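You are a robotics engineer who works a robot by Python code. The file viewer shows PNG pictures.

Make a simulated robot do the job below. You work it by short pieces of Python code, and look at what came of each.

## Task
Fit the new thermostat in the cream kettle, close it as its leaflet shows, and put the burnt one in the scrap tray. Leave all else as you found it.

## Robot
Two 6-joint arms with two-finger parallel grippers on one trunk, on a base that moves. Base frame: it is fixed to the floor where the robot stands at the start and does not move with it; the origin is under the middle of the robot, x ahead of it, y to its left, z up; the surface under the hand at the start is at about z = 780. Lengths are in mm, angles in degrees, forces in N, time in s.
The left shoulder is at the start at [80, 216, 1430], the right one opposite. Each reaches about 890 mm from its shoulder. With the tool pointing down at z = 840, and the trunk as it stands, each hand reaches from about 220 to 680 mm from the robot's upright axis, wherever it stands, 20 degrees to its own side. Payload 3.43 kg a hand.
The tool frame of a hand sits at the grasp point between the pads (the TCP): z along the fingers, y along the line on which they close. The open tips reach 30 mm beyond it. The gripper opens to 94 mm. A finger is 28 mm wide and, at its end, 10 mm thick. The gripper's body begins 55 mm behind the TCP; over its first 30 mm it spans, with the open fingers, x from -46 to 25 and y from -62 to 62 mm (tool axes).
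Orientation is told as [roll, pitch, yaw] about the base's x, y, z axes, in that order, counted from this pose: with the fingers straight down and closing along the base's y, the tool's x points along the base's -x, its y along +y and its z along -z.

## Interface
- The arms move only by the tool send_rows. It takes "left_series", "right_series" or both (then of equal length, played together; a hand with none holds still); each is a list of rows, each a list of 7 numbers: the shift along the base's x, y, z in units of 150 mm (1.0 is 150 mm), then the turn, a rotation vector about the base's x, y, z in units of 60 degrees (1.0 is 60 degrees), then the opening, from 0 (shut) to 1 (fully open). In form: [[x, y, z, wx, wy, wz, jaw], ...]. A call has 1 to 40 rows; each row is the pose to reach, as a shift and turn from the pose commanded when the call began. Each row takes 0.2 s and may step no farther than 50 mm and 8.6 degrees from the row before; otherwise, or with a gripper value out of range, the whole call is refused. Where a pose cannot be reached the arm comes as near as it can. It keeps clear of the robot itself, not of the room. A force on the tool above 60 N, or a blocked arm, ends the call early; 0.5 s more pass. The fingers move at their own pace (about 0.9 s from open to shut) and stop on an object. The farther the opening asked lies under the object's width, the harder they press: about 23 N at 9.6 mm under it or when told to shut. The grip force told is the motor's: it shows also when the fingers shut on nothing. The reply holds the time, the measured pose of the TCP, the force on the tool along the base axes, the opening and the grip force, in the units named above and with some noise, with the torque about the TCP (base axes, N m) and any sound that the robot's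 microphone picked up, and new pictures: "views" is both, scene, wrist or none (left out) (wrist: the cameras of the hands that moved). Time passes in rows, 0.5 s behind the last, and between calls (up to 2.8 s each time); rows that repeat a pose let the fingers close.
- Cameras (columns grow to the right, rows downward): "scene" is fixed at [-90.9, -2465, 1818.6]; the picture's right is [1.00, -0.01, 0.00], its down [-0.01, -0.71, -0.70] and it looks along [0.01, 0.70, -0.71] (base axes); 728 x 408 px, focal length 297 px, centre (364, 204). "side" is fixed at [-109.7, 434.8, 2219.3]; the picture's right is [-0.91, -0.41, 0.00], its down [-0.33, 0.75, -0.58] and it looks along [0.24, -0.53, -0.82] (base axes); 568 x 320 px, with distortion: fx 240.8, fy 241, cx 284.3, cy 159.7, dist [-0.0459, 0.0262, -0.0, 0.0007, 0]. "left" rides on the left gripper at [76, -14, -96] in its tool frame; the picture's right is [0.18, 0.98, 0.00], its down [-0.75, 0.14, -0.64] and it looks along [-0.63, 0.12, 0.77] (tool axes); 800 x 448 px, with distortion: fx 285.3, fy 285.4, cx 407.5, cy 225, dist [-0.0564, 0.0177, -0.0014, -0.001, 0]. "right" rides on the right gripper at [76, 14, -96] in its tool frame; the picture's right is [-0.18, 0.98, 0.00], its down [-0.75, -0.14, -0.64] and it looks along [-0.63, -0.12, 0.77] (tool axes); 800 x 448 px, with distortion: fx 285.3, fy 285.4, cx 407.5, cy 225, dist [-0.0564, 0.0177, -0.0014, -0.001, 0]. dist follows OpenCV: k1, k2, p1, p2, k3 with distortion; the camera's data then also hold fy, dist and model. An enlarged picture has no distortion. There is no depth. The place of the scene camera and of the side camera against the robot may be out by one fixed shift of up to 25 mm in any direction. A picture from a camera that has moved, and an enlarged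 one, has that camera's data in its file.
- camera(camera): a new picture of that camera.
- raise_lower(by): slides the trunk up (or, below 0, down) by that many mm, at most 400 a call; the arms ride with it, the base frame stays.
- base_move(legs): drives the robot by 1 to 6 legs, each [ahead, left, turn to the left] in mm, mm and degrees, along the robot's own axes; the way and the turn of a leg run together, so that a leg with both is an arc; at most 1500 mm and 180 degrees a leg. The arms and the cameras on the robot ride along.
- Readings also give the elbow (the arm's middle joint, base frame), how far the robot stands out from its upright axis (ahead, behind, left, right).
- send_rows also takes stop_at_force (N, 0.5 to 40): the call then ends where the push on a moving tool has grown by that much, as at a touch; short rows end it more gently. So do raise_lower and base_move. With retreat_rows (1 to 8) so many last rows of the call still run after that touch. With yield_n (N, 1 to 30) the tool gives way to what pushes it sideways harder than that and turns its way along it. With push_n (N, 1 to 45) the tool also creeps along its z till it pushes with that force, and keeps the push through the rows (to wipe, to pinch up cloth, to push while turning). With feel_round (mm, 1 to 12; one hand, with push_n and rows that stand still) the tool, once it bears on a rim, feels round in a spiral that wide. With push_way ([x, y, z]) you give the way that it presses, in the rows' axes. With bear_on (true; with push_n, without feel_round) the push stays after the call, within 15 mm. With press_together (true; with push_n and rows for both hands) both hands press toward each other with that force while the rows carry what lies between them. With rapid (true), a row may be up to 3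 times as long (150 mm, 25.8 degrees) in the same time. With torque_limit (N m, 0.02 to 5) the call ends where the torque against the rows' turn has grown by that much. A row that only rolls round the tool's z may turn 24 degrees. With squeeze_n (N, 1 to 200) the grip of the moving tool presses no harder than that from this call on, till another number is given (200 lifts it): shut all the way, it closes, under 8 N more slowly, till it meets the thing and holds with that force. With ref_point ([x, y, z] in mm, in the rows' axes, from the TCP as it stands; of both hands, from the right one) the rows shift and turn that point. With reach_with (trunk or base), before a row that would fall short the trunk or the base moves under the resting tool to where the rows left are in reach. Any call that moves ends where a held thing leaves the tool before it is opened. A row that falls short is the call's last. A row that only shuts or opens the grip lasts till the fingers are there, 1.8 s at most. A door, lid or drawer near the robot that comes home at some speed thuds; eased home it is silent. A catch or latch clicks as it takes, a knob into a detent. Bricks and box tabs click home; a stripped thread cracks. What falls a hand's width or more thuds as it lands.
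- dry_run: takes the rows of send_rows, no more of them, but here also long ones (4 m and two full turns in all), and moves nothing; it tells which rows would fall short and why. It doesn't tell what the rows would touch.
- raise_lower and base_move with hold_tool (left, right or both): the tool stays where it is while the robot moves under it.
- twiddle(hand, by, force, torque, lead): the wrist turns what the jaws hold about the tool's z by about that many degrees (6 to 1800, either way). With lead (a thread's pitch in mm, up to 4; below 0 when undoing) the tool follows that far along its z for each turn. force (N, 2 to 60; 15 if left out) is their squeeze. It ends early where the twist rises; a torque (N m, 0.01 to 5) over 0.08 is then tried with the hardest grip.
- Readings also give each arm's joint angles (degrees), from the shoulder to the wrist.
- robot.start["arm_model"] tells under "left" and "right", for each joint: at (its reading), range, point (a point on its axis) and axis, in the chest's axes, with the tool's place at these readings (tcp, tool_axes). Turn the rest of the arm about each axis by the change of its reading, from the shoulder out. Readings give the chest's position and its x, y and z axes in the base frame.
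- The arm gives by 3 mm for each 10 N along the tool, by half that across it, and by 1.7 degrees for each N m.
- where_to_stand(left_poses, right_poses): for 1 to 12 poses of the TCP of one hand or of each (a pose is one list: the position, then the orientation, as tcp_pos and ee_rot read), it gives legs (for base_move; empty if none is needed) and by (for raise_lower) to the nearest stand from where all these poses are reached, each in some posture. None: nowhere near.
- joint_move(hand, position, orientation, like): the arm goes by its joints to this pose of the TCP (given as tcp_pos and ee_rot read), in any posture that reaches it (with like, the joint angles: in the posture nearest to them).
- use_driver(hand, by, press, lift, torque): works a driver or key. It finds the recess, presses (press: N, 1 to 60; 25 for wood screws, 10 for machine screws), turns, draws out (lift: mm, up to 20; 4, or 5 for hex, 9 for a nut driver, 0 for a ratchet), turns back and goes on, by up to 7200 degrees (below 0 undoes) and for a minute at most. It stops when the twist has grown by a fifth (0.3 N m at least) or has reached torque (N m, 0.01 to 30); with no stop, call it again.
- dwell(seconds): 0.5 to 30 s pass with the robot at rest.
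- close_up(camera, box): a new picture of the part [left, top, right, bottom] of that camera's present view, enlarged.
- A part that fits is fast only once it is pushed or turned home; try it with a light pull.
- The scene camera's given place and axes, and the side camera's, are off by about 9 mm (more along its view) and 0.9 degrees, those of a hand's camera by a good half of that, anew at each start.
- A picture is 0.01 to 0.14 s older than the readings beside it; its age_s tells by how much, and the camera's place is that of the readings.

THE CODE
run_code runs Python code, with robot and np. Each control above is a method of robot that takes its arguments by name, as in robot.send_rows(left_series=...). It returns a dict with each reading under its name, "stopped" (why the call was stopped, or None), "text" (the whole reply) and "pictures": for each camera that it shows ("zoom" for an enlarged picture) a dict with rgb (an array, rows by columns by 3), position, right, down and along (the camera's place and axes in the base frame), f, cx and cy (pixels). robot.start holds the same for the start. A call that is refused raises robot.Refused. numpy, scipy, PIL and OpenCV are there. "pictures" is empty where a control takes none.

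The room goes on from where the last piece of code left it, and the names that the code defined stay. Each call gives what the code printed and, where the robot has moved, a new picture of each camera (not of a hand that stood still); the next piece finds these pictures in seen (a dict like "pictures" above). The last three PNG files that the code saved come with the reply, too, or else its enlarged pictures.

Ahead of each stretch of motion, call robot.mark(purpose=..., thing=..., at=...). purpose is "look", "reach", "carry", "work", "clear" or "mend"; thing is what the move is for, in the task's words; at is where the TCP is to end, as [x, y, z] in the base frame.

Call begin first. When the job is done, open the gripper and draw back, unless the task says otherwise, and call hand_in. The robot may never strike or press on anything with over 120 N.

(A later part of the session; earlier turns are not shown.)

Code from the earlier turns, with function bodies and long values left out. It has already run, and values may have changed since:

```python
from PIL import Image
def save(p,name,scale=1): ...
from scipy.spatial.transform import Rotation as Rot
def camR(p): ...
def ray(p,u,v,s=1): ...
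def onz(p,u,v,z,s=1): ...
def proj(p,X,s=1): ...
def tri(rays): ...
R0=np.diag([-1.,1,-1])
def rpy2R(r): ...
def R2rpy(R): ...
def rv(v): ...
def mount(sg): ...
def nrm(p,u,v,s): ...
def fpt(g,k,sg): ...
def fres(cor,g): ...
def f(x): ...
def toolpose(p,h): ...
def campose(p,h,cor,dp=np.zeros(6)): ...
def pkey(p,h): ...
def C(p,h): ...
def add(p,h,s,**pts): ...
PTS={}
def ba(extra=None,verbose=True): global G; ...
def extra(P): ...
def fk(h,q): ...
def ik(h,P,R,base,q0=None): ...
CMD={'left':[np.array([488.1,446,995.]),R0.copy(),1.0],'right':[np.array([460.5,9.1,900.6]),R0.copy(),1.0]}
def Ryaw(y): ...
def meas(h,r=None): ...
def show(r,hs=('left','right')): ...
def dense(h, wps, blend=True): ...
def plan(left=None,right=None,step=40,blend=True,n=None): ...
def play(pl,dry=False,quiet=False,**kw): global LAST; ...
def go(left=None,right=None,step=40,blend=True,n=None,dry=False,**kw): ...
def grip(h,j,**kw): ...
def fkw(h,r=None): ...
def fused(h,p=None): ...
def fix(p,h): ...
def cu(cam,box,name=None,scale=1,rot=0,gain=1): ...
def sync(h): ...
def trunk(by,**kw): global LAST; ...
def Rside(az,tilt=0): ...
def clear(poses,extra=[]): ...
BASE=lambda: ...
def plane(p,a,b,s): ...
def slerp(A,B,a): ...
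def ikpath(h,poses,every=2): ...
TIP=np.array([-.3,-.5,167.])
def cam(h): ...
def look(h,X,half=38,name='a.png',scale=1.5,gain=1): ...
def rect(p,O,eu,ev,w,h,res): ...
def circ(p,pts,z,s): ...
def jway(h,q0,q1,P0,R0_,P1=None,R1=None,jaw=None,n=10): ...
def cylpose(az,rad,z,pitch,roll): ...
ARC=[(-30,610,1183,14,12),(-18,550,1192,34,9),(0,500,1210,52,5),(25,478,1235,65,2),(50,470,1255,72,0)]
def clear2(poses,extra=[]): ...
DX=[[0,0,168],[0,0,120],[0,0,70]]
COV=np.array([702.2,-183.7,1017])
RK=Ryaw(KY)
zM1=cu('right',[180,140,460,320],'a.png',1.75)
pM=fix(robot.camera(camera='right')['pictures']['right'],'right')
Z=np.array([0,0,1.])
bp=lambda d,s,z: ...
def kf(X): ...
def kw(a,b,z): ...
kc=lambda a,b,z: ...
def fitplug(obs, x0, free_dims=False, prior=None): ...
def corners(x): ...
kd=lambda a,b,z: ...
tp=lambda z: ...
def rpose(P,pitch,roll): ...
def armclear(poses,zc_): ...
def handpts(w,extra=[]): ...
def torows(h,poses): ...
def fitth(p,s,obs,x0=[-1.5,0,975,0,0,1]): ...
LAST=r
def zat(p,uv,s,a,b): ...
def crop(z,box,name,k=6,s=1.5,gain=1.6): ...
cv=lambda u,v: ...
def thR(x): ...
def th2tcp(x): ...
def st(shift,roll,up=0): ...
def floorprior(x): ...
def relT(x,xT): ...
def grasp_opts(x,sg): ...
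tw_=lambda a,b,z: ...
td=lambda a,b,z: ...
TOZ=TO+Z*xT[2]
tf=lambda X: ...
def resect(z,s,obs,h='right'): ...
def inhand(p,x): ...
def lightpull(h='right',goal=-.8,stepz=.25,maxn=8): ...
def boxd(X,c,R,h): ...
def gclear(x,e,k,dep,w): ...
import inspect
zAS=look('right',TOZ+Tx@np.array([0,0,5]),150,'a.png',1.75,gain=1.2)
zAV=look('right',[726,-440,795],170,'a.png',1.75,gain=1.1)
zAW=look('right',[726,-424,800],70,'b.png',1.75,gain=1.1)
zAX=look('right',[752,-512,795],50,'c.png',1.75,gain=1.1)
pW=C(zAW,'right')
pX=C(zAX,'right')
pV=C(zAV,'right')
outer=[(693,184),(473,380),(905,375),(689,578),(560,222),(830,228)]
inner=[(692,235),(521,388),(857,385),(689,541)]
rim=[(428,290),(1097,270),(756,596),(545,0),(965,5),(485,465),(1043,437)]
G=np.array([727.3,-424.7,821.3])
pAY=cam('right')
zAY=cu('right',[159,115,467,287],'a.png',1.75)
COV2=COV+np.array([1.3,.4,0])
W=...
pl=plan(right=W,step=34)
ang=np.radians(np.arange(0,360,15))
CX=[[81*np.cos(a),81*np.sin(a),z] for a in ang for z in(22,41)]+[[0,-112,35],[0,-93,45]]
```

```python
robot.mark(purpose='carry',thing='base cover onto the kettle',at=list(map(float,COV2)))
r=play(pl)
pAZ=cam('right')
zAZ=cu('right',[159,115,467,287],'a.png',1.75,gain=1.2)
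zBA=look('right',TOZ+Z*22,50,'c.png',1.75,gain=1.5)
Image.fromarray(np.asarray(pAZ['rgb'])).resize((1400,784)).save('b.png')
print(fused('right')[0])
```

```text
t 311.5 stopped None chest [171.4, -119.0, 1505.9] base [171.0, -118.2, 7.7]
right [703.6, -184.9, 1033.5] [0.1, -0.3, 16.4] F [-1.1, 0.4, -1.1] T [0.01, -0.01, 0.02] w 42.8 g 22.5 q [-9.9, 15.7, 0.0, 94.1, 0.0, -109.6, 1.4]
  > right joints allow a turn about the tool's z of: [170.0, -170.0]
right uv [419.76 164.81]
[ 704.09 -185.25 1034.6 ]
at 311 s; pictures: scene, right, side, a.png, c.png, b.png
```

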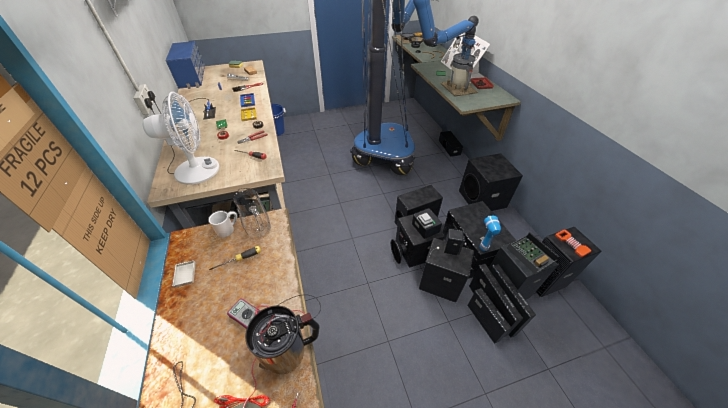

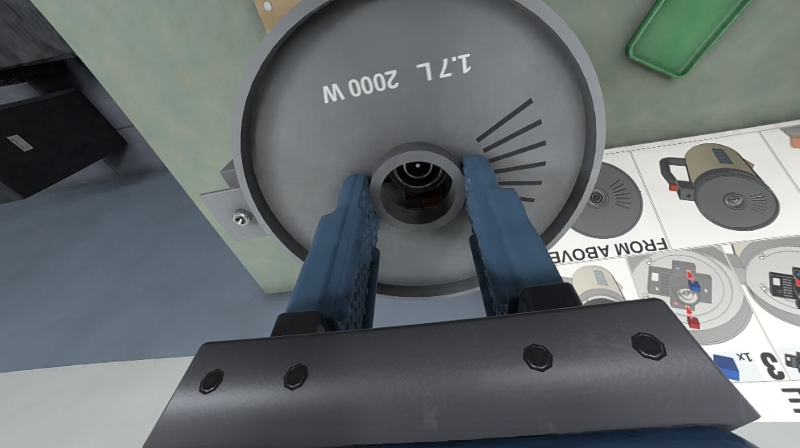

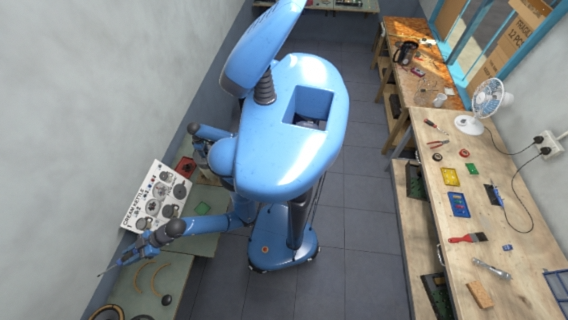

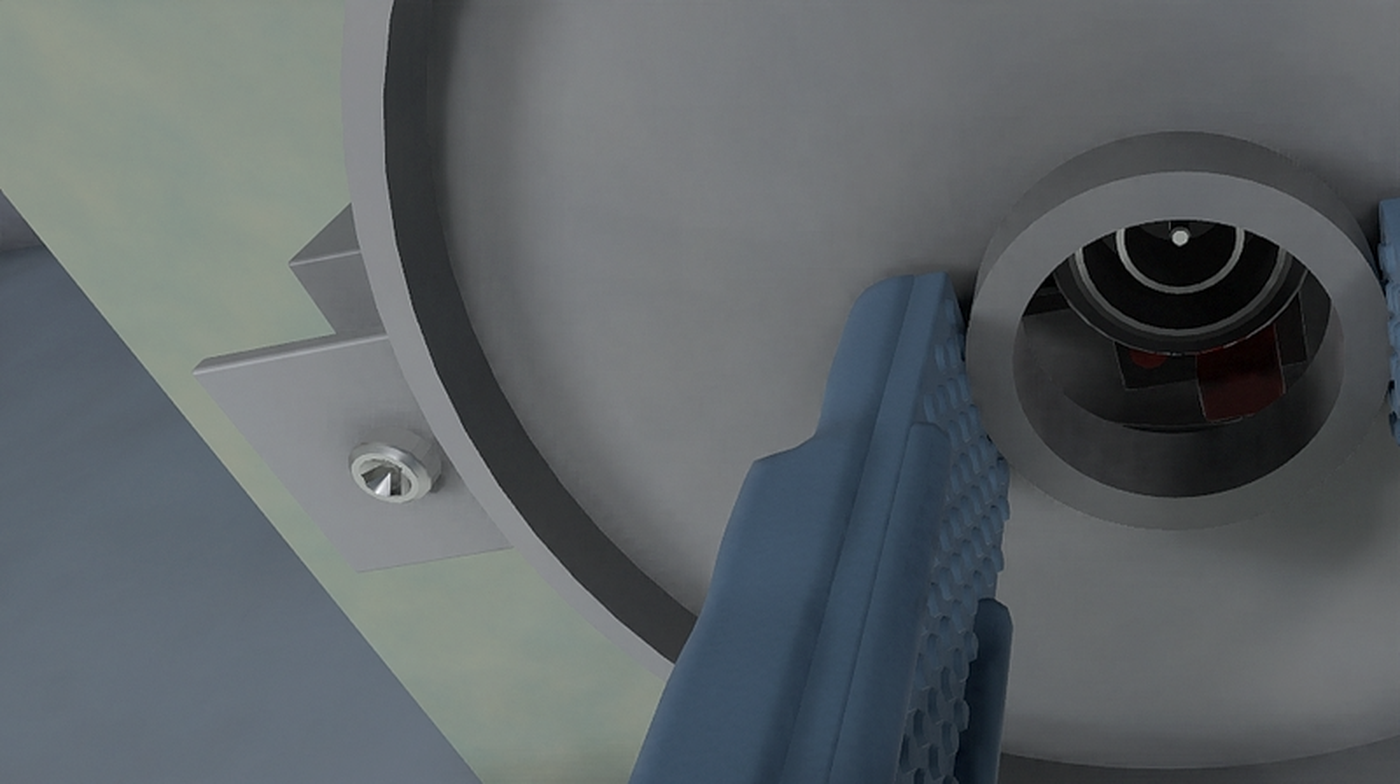

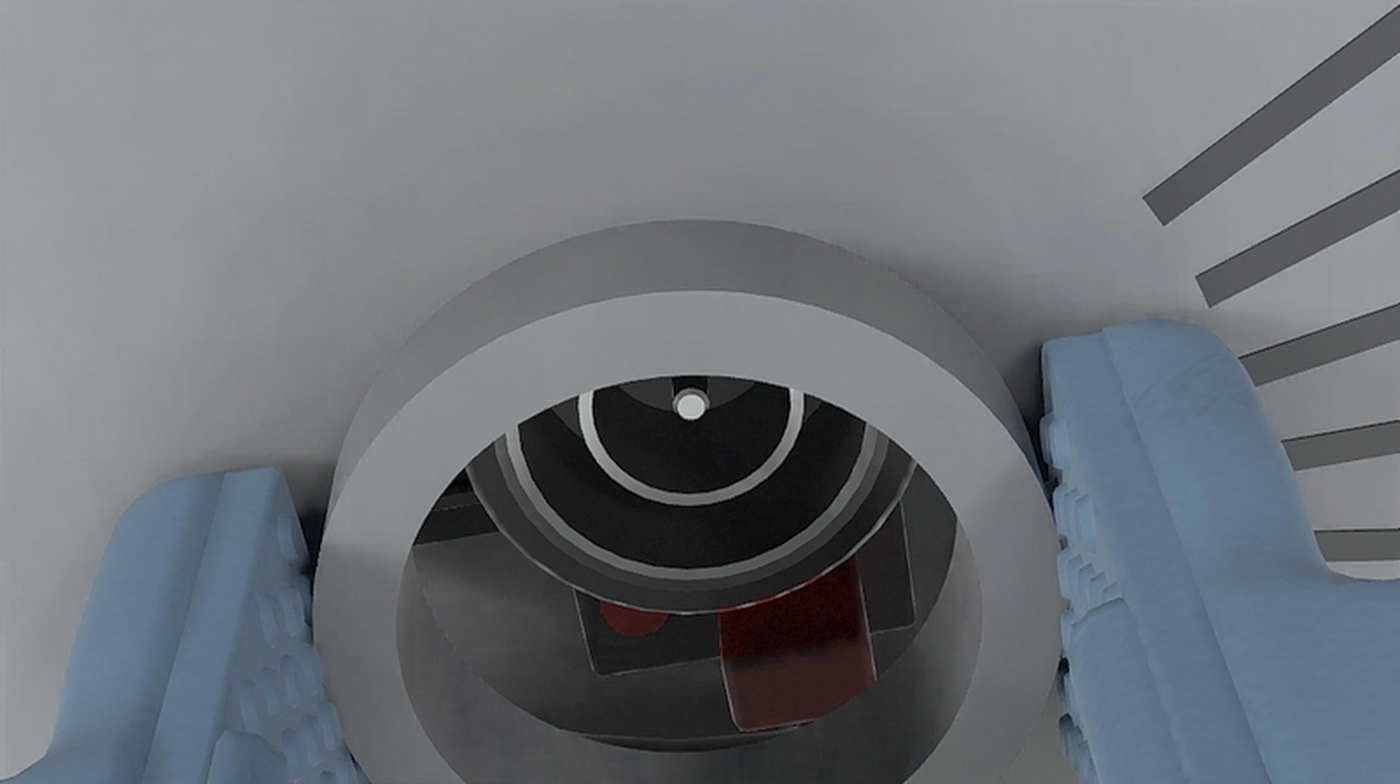

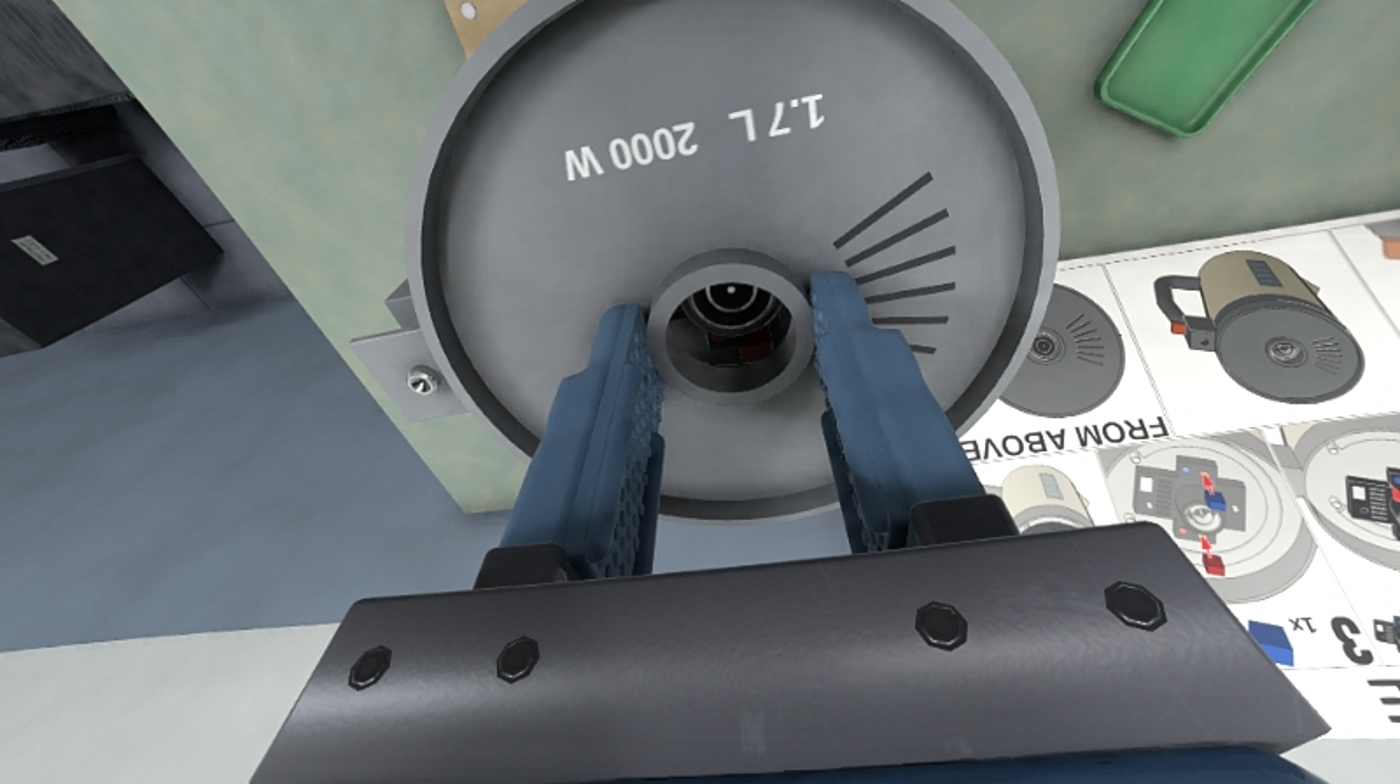

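```python
pBA=resect(zBA,1.75,{'pin':(691,406),'rw':(916,628),'rw1':(594,675)})
sh=pBA['tcp']-toolpose(zBA,'right')[0]
pZ=C(zAZ,'right'); pZ['position']=pZ['position']+sh
print('tcp',pBA['tcp'],'TO',TOZ)
inner=[(1180,220),(1013,362),(1344,358),(1178,497)]
for z in (1011,1012,1013):
    c=circ(pZ,inner,z,1.75); t1=onz(pZ,192,373,z-9.4,1.75); t2=onz(pZ,357,573,z-9.4,1.75)
    print(z,tf(np.r_[c[0],z]),c[1],'tab',tf(t1),tf(t2),'screw',tf(onz(pZ,385,479,z-5,1.75)))
print('block corner',tf(onz(pZ,289,265,982,1.75)))
# reference (seated)
pR=C(zM1,'right')
c=circ(pR,[(1129,112),(969,245),(1288,242),(1128,376)],994.5,1.75); print('ref',tf(np.r_[c[0],994.5]),c[1],tf(onz(pR,184,254,985,1.75)),tf(onz(pR,341,446,985,1.75)),'pin',tf(onz(pR,1126,208,985,1.75)))
pS=resect(zAS,1.75,{'pin':(697,249),'c4':(860,284),'c1':(543,345),'c3':(846,83),'c2':(479,162),'rd':(689,356),'bd':(625,74)})
print('block',tf(onz(pS,163,269,982,1.75)),tf(onz(pS,254,410,982,1.75)),'hole',tf(onz(pS,279,331,982,1.75)))
```

```text
tcp in part frame [ 2.73 -0.96 71.04] shift [ 0.06  1.08 -0.46] res 3.6
tcp [ 703.83 -184.2  1034.13] TO [ 700.93 -184.11  963.1 ]
1011 [ 1.25 -1.04 47.9 ] 17.117104629027487 tab [ -14.   -111.18   38.5 ] [  17.59 -111.03   38.5 ] screw [  1.4 -94.6  42.9]
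1012 [ 0.58 -0.95 48.9 ] 16.959548289971462 tab [ -14.49 -110.16   39.5 ] [  16.84 -110.01   39.5 ] screw [  0.76 -93.68  43.9 ]
1013 [-0.09 -0.86 49.9 ] 16.801991950939126 tab [ -14.97 -109.14   40.5 ] [  16.08 -109.     40.5 ] screw [  0.12 -92.77  44.9 ]
block corner [ -16.3  -108.65   18.9 ]
ref [-0.79 -0.62 31.4 ] 17.170040876491935 [ -16.37 -110.28   21.9 ] [  15.27 -110.26   21.9 ] pin [-0.78 -0.59 21.9 ]
tcp in part frame [36.07  4.22 89.57] shift [0.25 0.56 0.06] res 3.8
block [ -16.76 -108.94   18.9 ] [  15.02 -109.46   18.9 ] hole [ -0.6  -92.93  18.9 ]
at 311 s; pictures: none, as the robot has not moved
```

```python
P,R,j=CMD['right']
R2=Rot.from_euler('z',-.55,degrees=True).as_matrix()@R
P1=P+td(-1.0,1.0,0)
robot.mark(purpose='carry',thing='base cover onto the kettle',at=list(map(float,P1-Z*17)))
rows=[(P1-Z*a,R2,0) for a in (2.5,5,7,9,11,13,15,16.5,17.5)]
r=play({'right':rows},stop_at_force=8)
print(tf(fused('right')[0]))
zBB=cu('right',[159,115,467,287],'a.png',1.75,gain=1.2)
```

```text
t 313.6 stopped None chest [171.4, -118.9, 1505.9] base [171.0, -118.2, 7.7]
right [702.8, -183.1, 1017.1] [-0.1, 0.0, 15.8] F [-0.5, -2.5, -0.5] T [-0.01, 0.02, -0.01] w 42.8 g 22.5 q [-10.2, 15.1, 0.0, 91.9, -0.1, -107.0, 2.2]
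  > right joints allow a turn about the tool's z of: [170.0, -170.0]
[ 1.99  0.16 54.91]
at 314 s; pictures: scene, right, side, a.png
```

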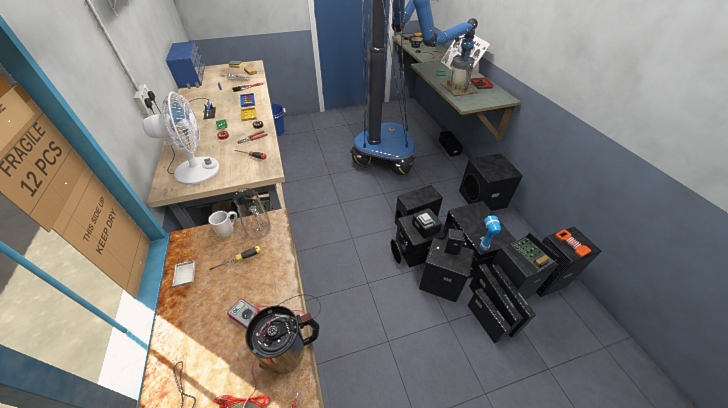

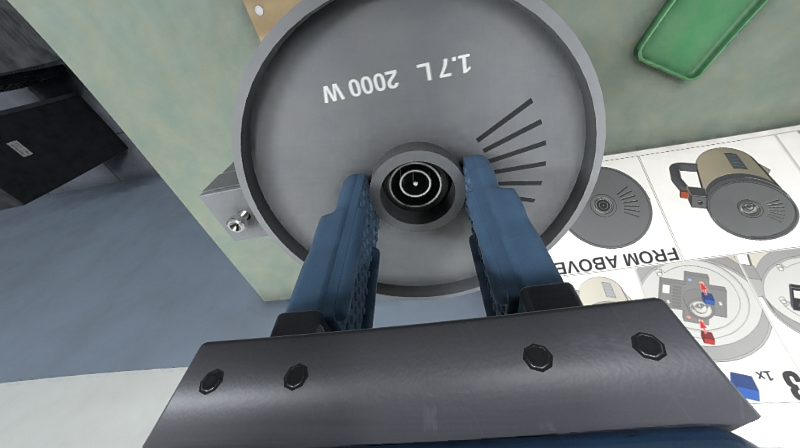

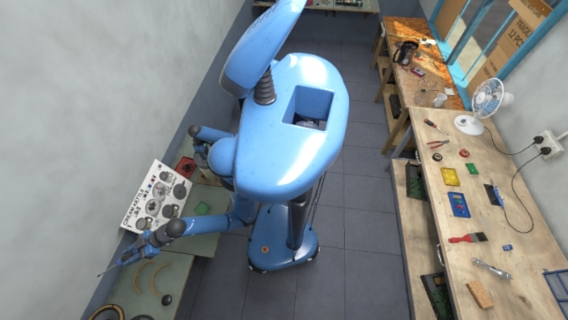

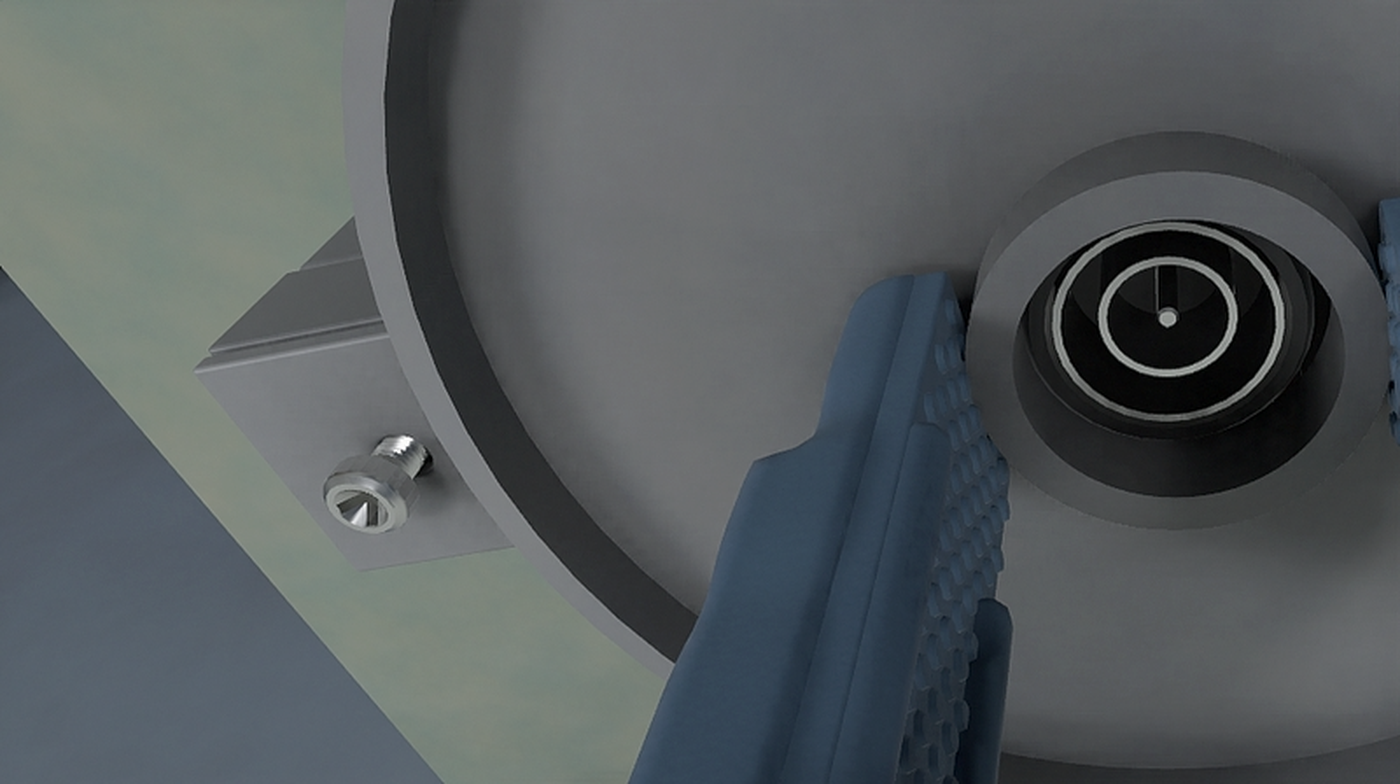

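```python
P,R,j=CMD['right']
P1=P+td(-.1,-.6,0)
robot.mark(purpose='work',thing='press the base cover home',at=list(map(float,P1-Z*2)))
rows=[(P1-Z*a,R,0) for a in (1,2,3,3.5,3.5,3.5)]
r=play({'right':rows},stop_at_force=14)
print(tf(fused('right')[0]))
zBC=cu('right',[159,115,467,287],'a.png',1.75,gain=1.2)
```

```text
t 314.9 stopped None chest [170.0, -118.3, 1505.1] base [170.9, -118.2, 7.7]
right [703.2, -182.9, 1017.3] [-0.1, -0.1, 15.8] F [-1.2, -0.7, 5.5] T [-0.09, 0.05, 0.03] w 42.8 g 23.2 q [-10.0, 15.1, 0.0, 91.6, -0.1, -106.6, 2.0]
  > left_mean force: [0.18, 0.37, -1.4]
  > right_mean force: [-0.02, -1.41, 4.79]
  > right joints allow a turn about the tool's z of: [170.0, -170.0]
  > heard: snap
[ 1.7  -0.02 53.68]
at 315 s; pictures: scene, side, a.png
```

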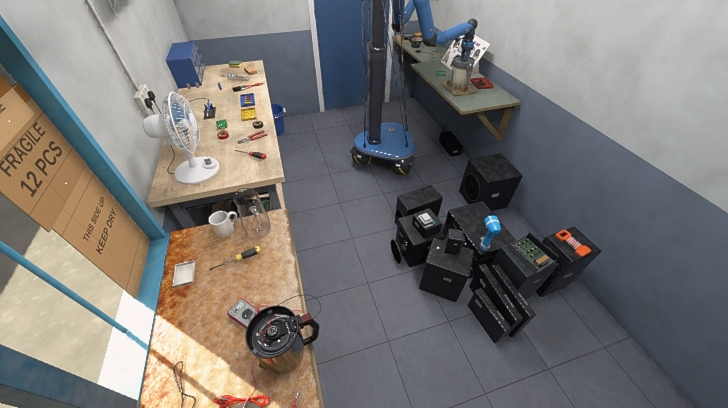

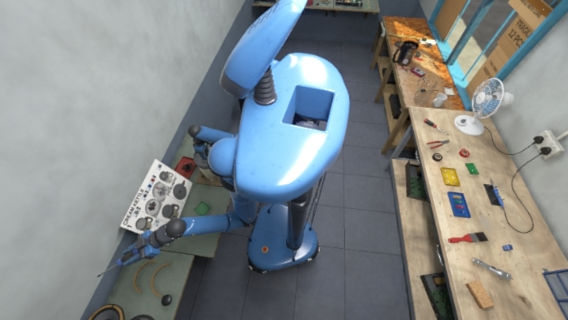

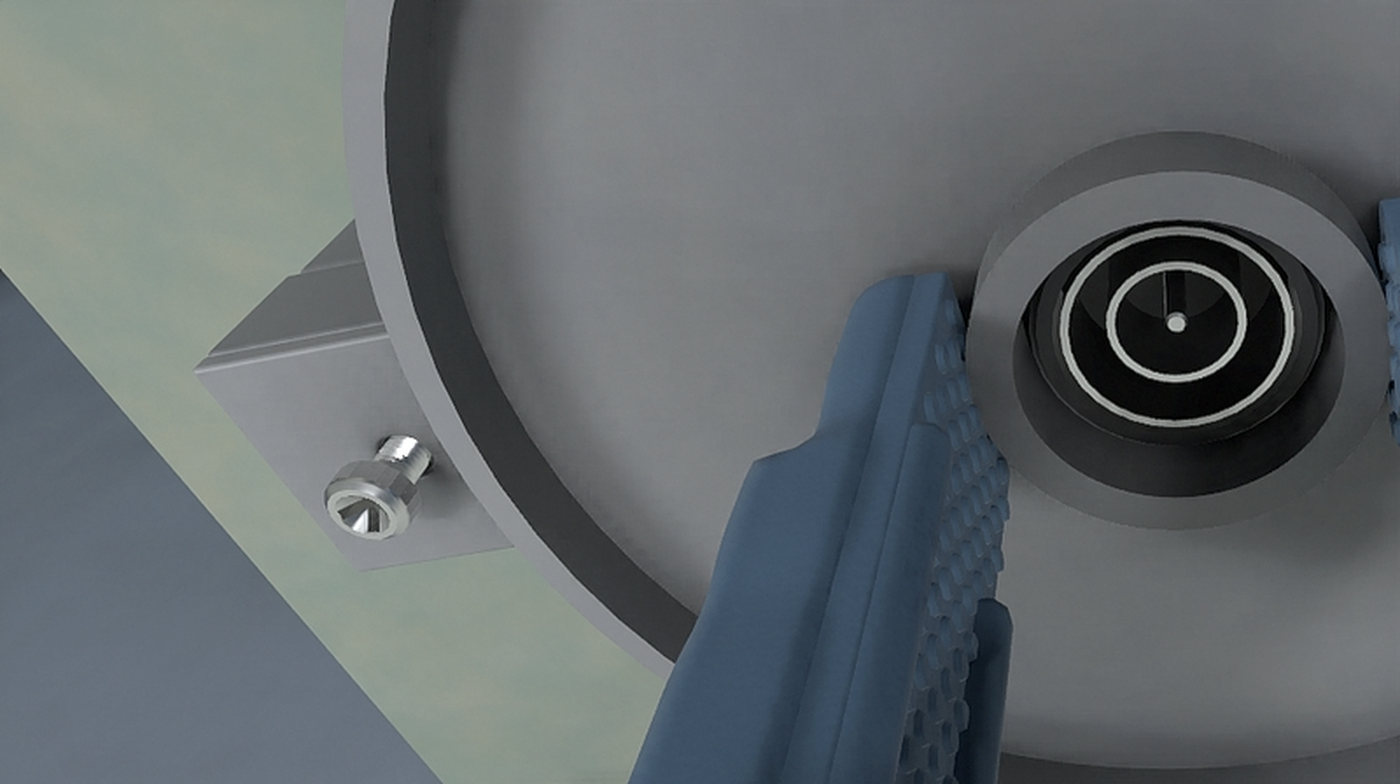

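```python
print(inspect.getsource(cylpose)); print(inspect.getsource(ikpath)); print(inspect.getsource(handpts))
for q in ARC: print(q[0],R2rpy(q[1]),q[2])
print(CMD['left'][0],R2rpy(CMD['left'][1]),CMD['left'][2],fused('left')[0],TIP,DX)
show(LAST)
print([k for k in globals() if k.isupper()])
```

```text
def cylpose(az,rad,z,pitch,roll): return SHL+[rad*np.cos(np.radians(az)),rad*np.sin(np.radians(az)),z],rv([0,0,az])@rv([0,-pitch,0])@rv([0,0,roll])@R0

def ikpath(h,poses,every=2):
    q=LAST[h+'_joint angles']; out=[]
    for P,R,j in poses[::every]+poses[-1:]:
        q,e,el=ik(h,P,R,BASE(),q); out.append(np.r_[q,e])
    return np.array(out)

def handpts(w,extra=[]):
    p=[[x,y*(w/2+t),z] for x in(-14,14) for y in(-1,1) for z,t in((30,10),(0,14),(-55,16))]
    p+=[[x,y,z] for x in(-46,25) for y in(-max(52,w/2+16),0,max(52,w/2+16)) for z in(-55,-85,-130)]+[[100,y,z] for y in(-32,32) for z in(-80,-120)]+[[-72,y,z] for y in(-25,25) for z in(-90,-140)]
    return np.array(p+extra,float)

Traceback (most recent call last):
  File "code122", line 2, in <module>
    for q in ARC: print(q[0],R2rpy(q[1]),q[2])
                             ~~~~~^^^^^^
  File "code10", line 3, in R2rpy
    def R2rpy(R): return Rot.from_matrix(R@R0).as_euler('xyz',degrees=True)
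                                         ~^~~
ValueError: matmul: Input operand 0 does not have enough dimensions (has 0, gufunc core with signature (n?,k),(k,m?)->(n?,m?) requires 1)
at 315 s; pictures: none, as the robot has not moved
```

```python
print(ARC)
print(CMD['left'][0],R2rpy(CMD['left'][1]),CMD['left'][2],fused('left')[0],R2rpy(fused('left')[1]),TIP,DX)
show(LAST)
for k in globals().copy():
    if k.isupper() and isinstance(globals()[k],np.ndarray):
        v=globals()[k]
        if v.shape==(3,): print(k,v)
        elif v.shape==(3,3):
            try: print(k,'rpy',R2rpy(v))
            except Exception: pass
```

```text
[(-30, 610, 1183, 14, 12), (-18, 550, 1192, 34, 9), (0, 500, 1210, 52, 5), (25, 478, 1235, 65, 2), (50, 470, 1255, 72, 0)]
[ 522.33  465.75 1255.  ] [  0. -72.  50.] 0.0 [ 523.39  466.03 1255.25] [ -1.11 -72.19  51.01] [ -0.3  -0.5 167. ] [[0, 0, 168], [0, 0, 120], [0, 0, 70]]
t 314.9 stopped None chest [170.0, -118.3, 1505.1] base [170.9, -118.2, 7.7]
left [523.2, 466.4, 1255.4] [-1.1, -72.1, 50.9] F [-0.1, 0.4, -0.3] T [-0.04, 0.02, 0.01] w 33.3 g 23.2 q [41.9, -4.3, 0.0, 134.5, -0.1, -58.0, 0.4]
right [703.2, -182.9, 1017.3] [-0.1, -0.1, 15.8] F [-1.2, -0.7, 5.5] T [-0.09, 0.05, 0.03] w 42.8 g 23.2 q [-10.0, 15.1, 0.0, 91.6, -0.1, -106.6, 2.0]
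  > left_mean force: [0.18, 0.37, -1.4]
  > right_mean force: [-0.02, -1.41, 4.79]
  > right joints allow a turn about the tool's z of: [170.0, -170.0]
  > heard: snap
X [ 38.89  33.99 953.  ]
R0 rpy [0. 0. 0.]
G [ 727.3 -424.7  821.3]
P [ 702.25 -182.65 1017.5 ]
A2 [ 763.8  -411.27  794.  ]
DRV_P [ 742.  -414.   813.5]
DRV_R rpy [0.  0.  1.8]
HR rpy [  -0.    87.3 -105. ]
HP [ 542.57 -275.26  940.99]
R rpy [ 0.    0.   15.85]
HAX [ 548. -255.  940.]
LHR rpy [   0.09    0.64 -105.  ]
LHP [ 548.9 -257.8  987.5]
RW [ 660. -470. 1060.]
TIP [ -0.3  -0.5 167. ]
RS rpy [   0.    0. -105.]
SP [ 728.37 -272.57 1164.2 ]
LL [675.72 347.8  784.64]
LR [791.53 -55.3  786.07]
TL [ 819.41  390.29 1043.83]
SHL [220.22 105.71   0.  ]
COV [ 702.2 -183.7 1017. ]
RK rpy [ 0.   0.  16.4]
Z [0. 0. 1.]
CPUT [ 726.97 -423.95  822.87]
O [536.72 188.08 789.81]
KP [ 701.39 -184.43  982.48]
KO [ 702.26 -184.11    0.  ]
OFF [0.25 0.26 0.78]
BLUE_CMD [ 667.99 -189.83  997.15]
BPUT [ 653.87 -197.12  997.15]
PD [ 6.8  11.55 15.4 ]
P1 [ 702.33 -183.25 1017.5 ]
R2 rpy [ 0.    0.   15.85]
RED_CMD [ 733.55 -169.63 1000.95]
RK1 rpy [ 0.   0.  17.1]
RPUT [ 747.43 -164.71 1000.95]
RRP rpy [0.  0.  3.4]
RT rpy [ 0.   0.  17.5]
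TH_CMD [ 701.   -184.4  1002.28]
SHR [ 278.4 -321.3    0. ]
NEWP [536.45 187.94 811.85]
NEW_R rpy [  0.    0.  153.5]
RN rpy [  0.    0.  -72.5]
RN1 rpy [  0.36   0.69 -72.3 ]
RY rpy [  0.27   0.86 -72.22]
TRUE [ 700.44 -183.24 1005.56]
TO [ 700.93 -184.11    0.  ]
TOZ [ 700.93 -184.11  963.1 ]
BH [-7.1   0.15 40.3 ]
RB rpy [ 0.    0.   -3.58]
T [46.9 13.1 31.1]
RR rpy [-7.   -5.    3.52]
R_ rpy [ 2.09  4.56 18.46]
COV2 [ 703.5 -183.3 1017. ]
at 315 s; pictures: none, as the robot has not moved
```

```python
P,R,j=CMD['right']
WAIT=np.array([678,-470,1043.])
robot.mark(purpose='clear',thing='base cover of the kettle',at=list(map(float,WAIT)))
r=play({'right':[(P+Z*1.5,R,.58)]*3},quiet=True)
P=CMD['right'][0]
pl=plan(right=[(P+Z*33,R,.6),(np.array([680,-290,1052.]),slerp(R,R0,.4),.6),(WAIT,R0,.6)],step=40)
print(np.array([q[0] for q in pl['right']]), r['right_width'])
r=play(pl)
zBD=look('right',PTS['screw']+[0,0,4],38,'a.png',1.75,gain=1.1)
```

```text
[[ 702.33 -183.25 1028.56]
 [ 699.25 -198.   1047.62]
 [ 691.26 -236.16 1050.23]
 [ 683.42 -274.53 1051.42]
 [ 679.75 -313.49 1050.82]
 [ 679.3  -352.61 1048.87]
 [ 678.87 -391.74 1046.91]
 [ 678.43 -430.87 1044.96]
 [ 678.14 -456.96 1043.65]
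 [ 678.   -470.   1043.  ]] 54.0
t 318.4 stopped None chest [170.2, -119.0, 1506.9] base [170.9, -118.2, 7.7]
right [678.7, -471.5, 1043.3] [0.3, -0.1, 0.1] F [0.1, 0.1, -0.2] T [-0.02, -0.04, 0.01] w 57.1 g 0.1 q [28.7, 13.2, 0.0, 99.3, 0.3, -112.4, -20.8]
  > right joints allow a turn about the tool's z of: [190.0, -150.0]
right uv [757.53 191.5 ]
at 318 s; pictures: scene, right, side, a.png
```

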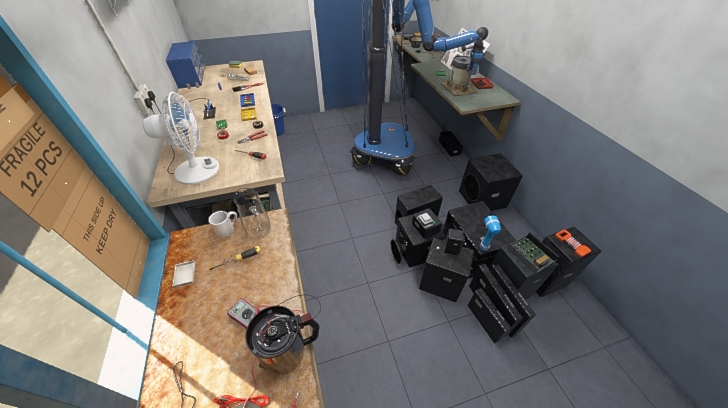

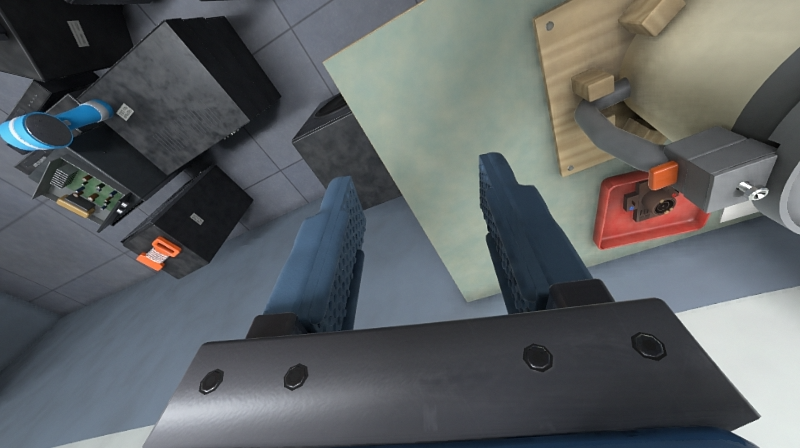

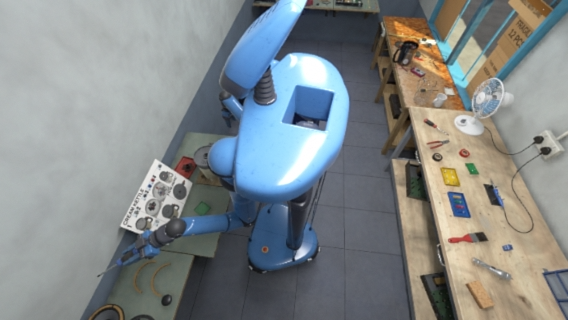

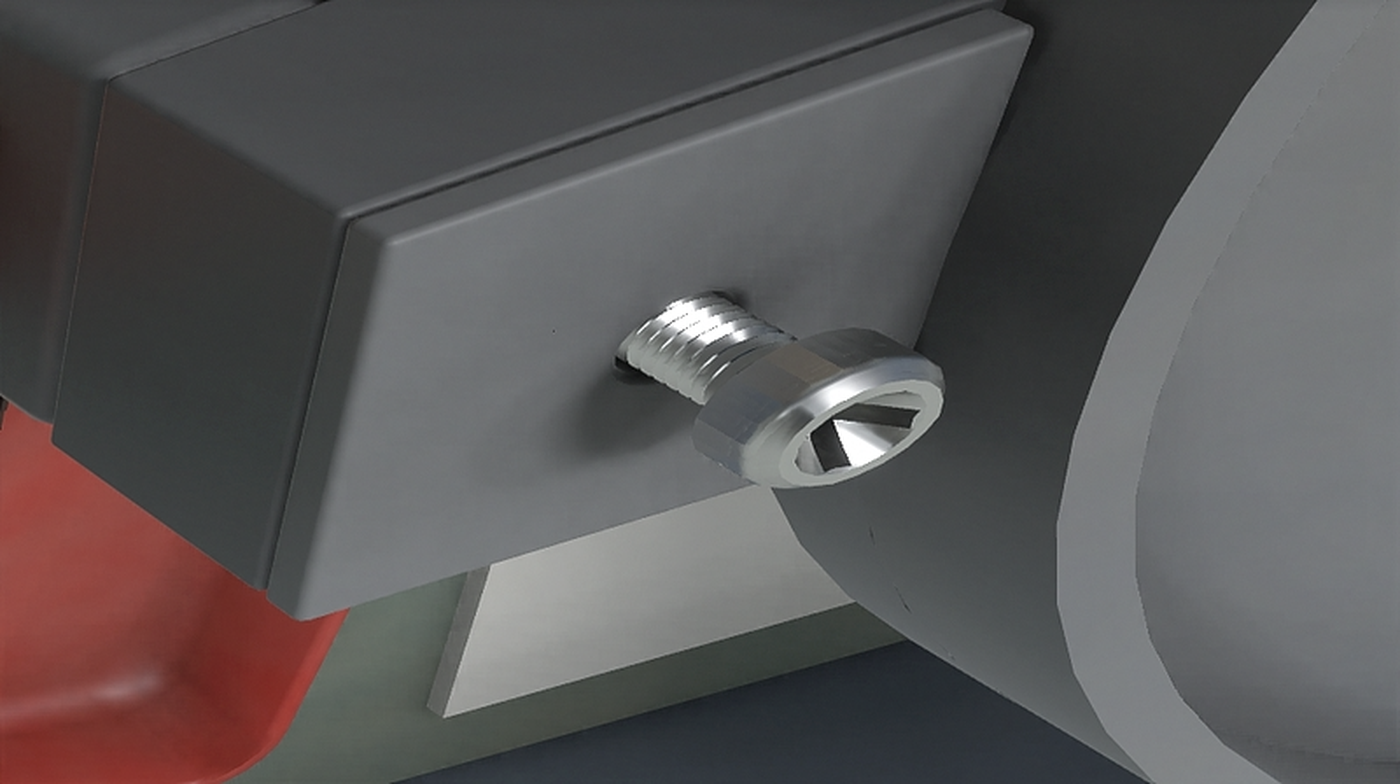

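```python
RL=Ryaw(-22); print(R2rpy(RL))
PL=PTS['screw']+Z*(6.4+15)-RL@TIP; print(PL)
W=[cylpose(*a)+(0,) for a in ARC[::-1][1:]]+[(PL+Z*3,RL,0),(PL,RL,0)]
pl=plan(left=W,step=42)
for q in pl['left']: print(q[0],R2rpy(q[1]),'tip',q[0]+q[1]@TIP,clear([q],DX),clear2([q],DX))
play(pl,dry=True);
```

```text
[  0.   0. -22.]
[ 727.79 -272.32 1177.9 ]
[ 530.94  455.37 1253.69] [ -0.08 -71.52  48.49] tip [ 636.54  573.56 1201.04] [523.07 679.66 405.18] [303.85 177.36]
[ 548.16  434.62 1251.06] [ -0.36 -70.57  45.57] tip [ 659.58  546.06 1195.79] [504.95 660.95 404.3 ] [270.94 162.97]
[ 573.98  403.49 1247.12] [ -1.01 -69.15  41.4 ] tip [ 693.37  504.17 1187.97] [478.54 633.57 402.94] [223.71 142.32]
[ 599.81  372.36 1243.18] [ -1.88 -67.75  37.44] tip [ 726.18  461.59 1180.26] [453.02 606.97 400.6 ] [180.88 122.82]
[ 625.64  341.23 1239.24] [ -2.95 -66.37  33.65] tip [ 757.95  418.39 1172.68] [425.85 581.1  393.  ] [146.38 104.49]
[ 649.99  309.03 1235.18] [ -3.95 -64.87  29.8 ] tip [ 786.92  373.64 1164.72] [398.46 552.56 385.01] [126.85  89.29]
[ 665.32  271.79 1230.55] [ -3.92 -62.56  25.25] tip [ 804.23  324.13 1154.05] [370.83 522.98 374.31] [115.57  86.63]
[ 677.99  233.46 1225.81] [ -3.98 -60.03  20.88] tip [ 817.25  273.65 1142.86] [344.34 494.04 363.08] [105.05  88.38]
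[ 690.66  195.14 1221.07] [ -4.39 -57.51  16.8 ] tip [ 829.07  223.08 1131.89] [319.17 465.85 352.08] [95.41 91.31]
[ 703.33  156.82 1216.33] [ -5.08 -55.01  12.96] tip [ 839.69  172.51 1121.2 ] [295.42 438.37 341.36] [86.97 95.39]
[ 715.75  118.42 1211.6 ] [ -5.94 -52.47   9.25] tip [ 848.77  122.1  1110.69] [272.59 405.31 330.81] [ 80.25 100.91]
[ 723.87   78.89 1207.16] [ -5.81 -48.86   5.31] tip [ 850.23   73.15 1098.12] [237.69 367.32 318.21] [ 78.12 113.35]
[ 729.31   38.84 1202.92] [ -5.4  -44.57   1.5 ] tip [ 846.55   25.67 1084.73] [193.94 322.74 304.77] [ 83.43 130.31]
[ 734.74   -1.21 1198.68] [ -5.4  -40.27  -2.02] tip [ 841.78  -21.2  1072.06] [152.64 275.48 292.07] [ 92.22 148.16]
[ 740.18  -41.26 1194.44] [ -5.71 -35.98  -5.34] tip [ 836.    -67.41 1060.18] [115.   229.21 280.16] [104.89 166.8 ]
[ 743.91  -81.55 1190.87] [ -5.33 -30.99  -8.71] tip [ 826.35 -110.38 1048.53] [ 81.58 184.83 268.48] [130.54 188.24]
[ 745.53 -122.07 1188.15] [ -4.16 -25.1  -12.01] tip [ 812.25 -149.17 1037.47] [ 53.56 142.58 257.41] [161.57 212.77]
[ 747.09 -162.59 1185.45] [ -3.38 -19.12 -15.05] tip [ 797.41 -186.82 1028.06] [ 35.33 101.8  247.99] [194.61 228.06]
[ 746.14 -202.77 1183.06] [ -2.62 -12.88 -17.86] tip [ 779.32 -222.01 1020.52] [ 25.71  62.81 240.46] [228.52 233.62]
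[ 737.33 -238.68 1181.87] [ -1.23  -6.33 -20.1 ] tip [ 753.5  -248.94 1015.97] [ 20.94  31.42 235.93] [260.03 244.62]
[ 730.7  -262.06 1180.96] [ -0.35  -1.94 -21.43] tip [ 735.68 -265.65 1014.08] [ 20.09  23.06 234.06] [280.75 253.07]
[ 727.79 -272.32 1177.9 ] [  0.   0. -22.] tip [ 727.89 -272.9  1010.9 ] [ 19.17  19.9  230.9 ] [288.89 256.91]
22 rows; every row is in reach
at 318 s; pictures: scene, side
```

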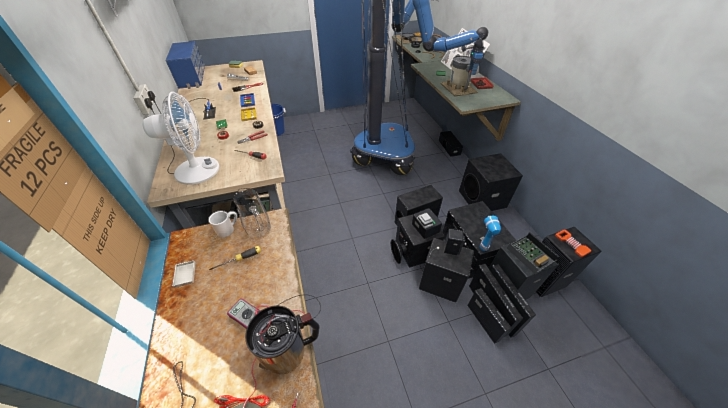

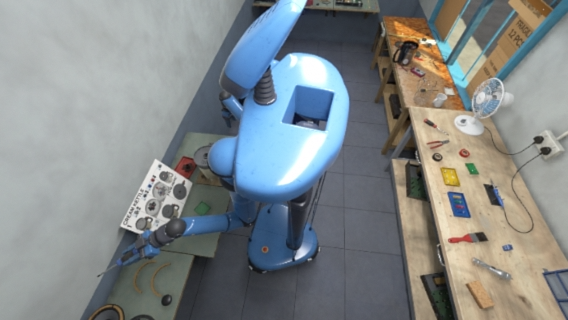

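```python
robot.mark(purpose='carry',thing='screwdriver to the cover screw',at=list(map(float,PL-Z*9)))
r=play(pl)
t,Rl=fused('left'); print(t,R2rpy(Rl),'tip',t+Rl@TIP)
zBE=look('right',PTS['screw']+[0,0,12],45,'a.png',1.75,gain=1.1)
zBF=look('left',PTS['screw']+[0,0,12],38,'b.png',1.75,gain=1.1)
```

```text
t 323.2 stopped None chest [170.7, -119.4, 1506.9] base [170.9, -118.2, 7.7]
left [729.1, -273.3, 1180.5] [0.0, 0.0, -22.1] F [-0.1, 0.3, -0.5] T [-0.01, 0.0, -0.01] w 33.3 g 22.9 q [-44.6, 55.6, 0.0, 50.5, -0.1, -106.1, 14.7]
  > left joints allow a turn about the tool's z of: [180.0, -150.0]
[ 729.14 -273.56 1180.05] [  0.08  -0.   -21.97] tip [ 729.33 -273.92 1013.05]
right uv [772.1  199.78]
left uv [407.27  99.93]
at 323 s; pictures: scene, left, side, a.png, b.png
```

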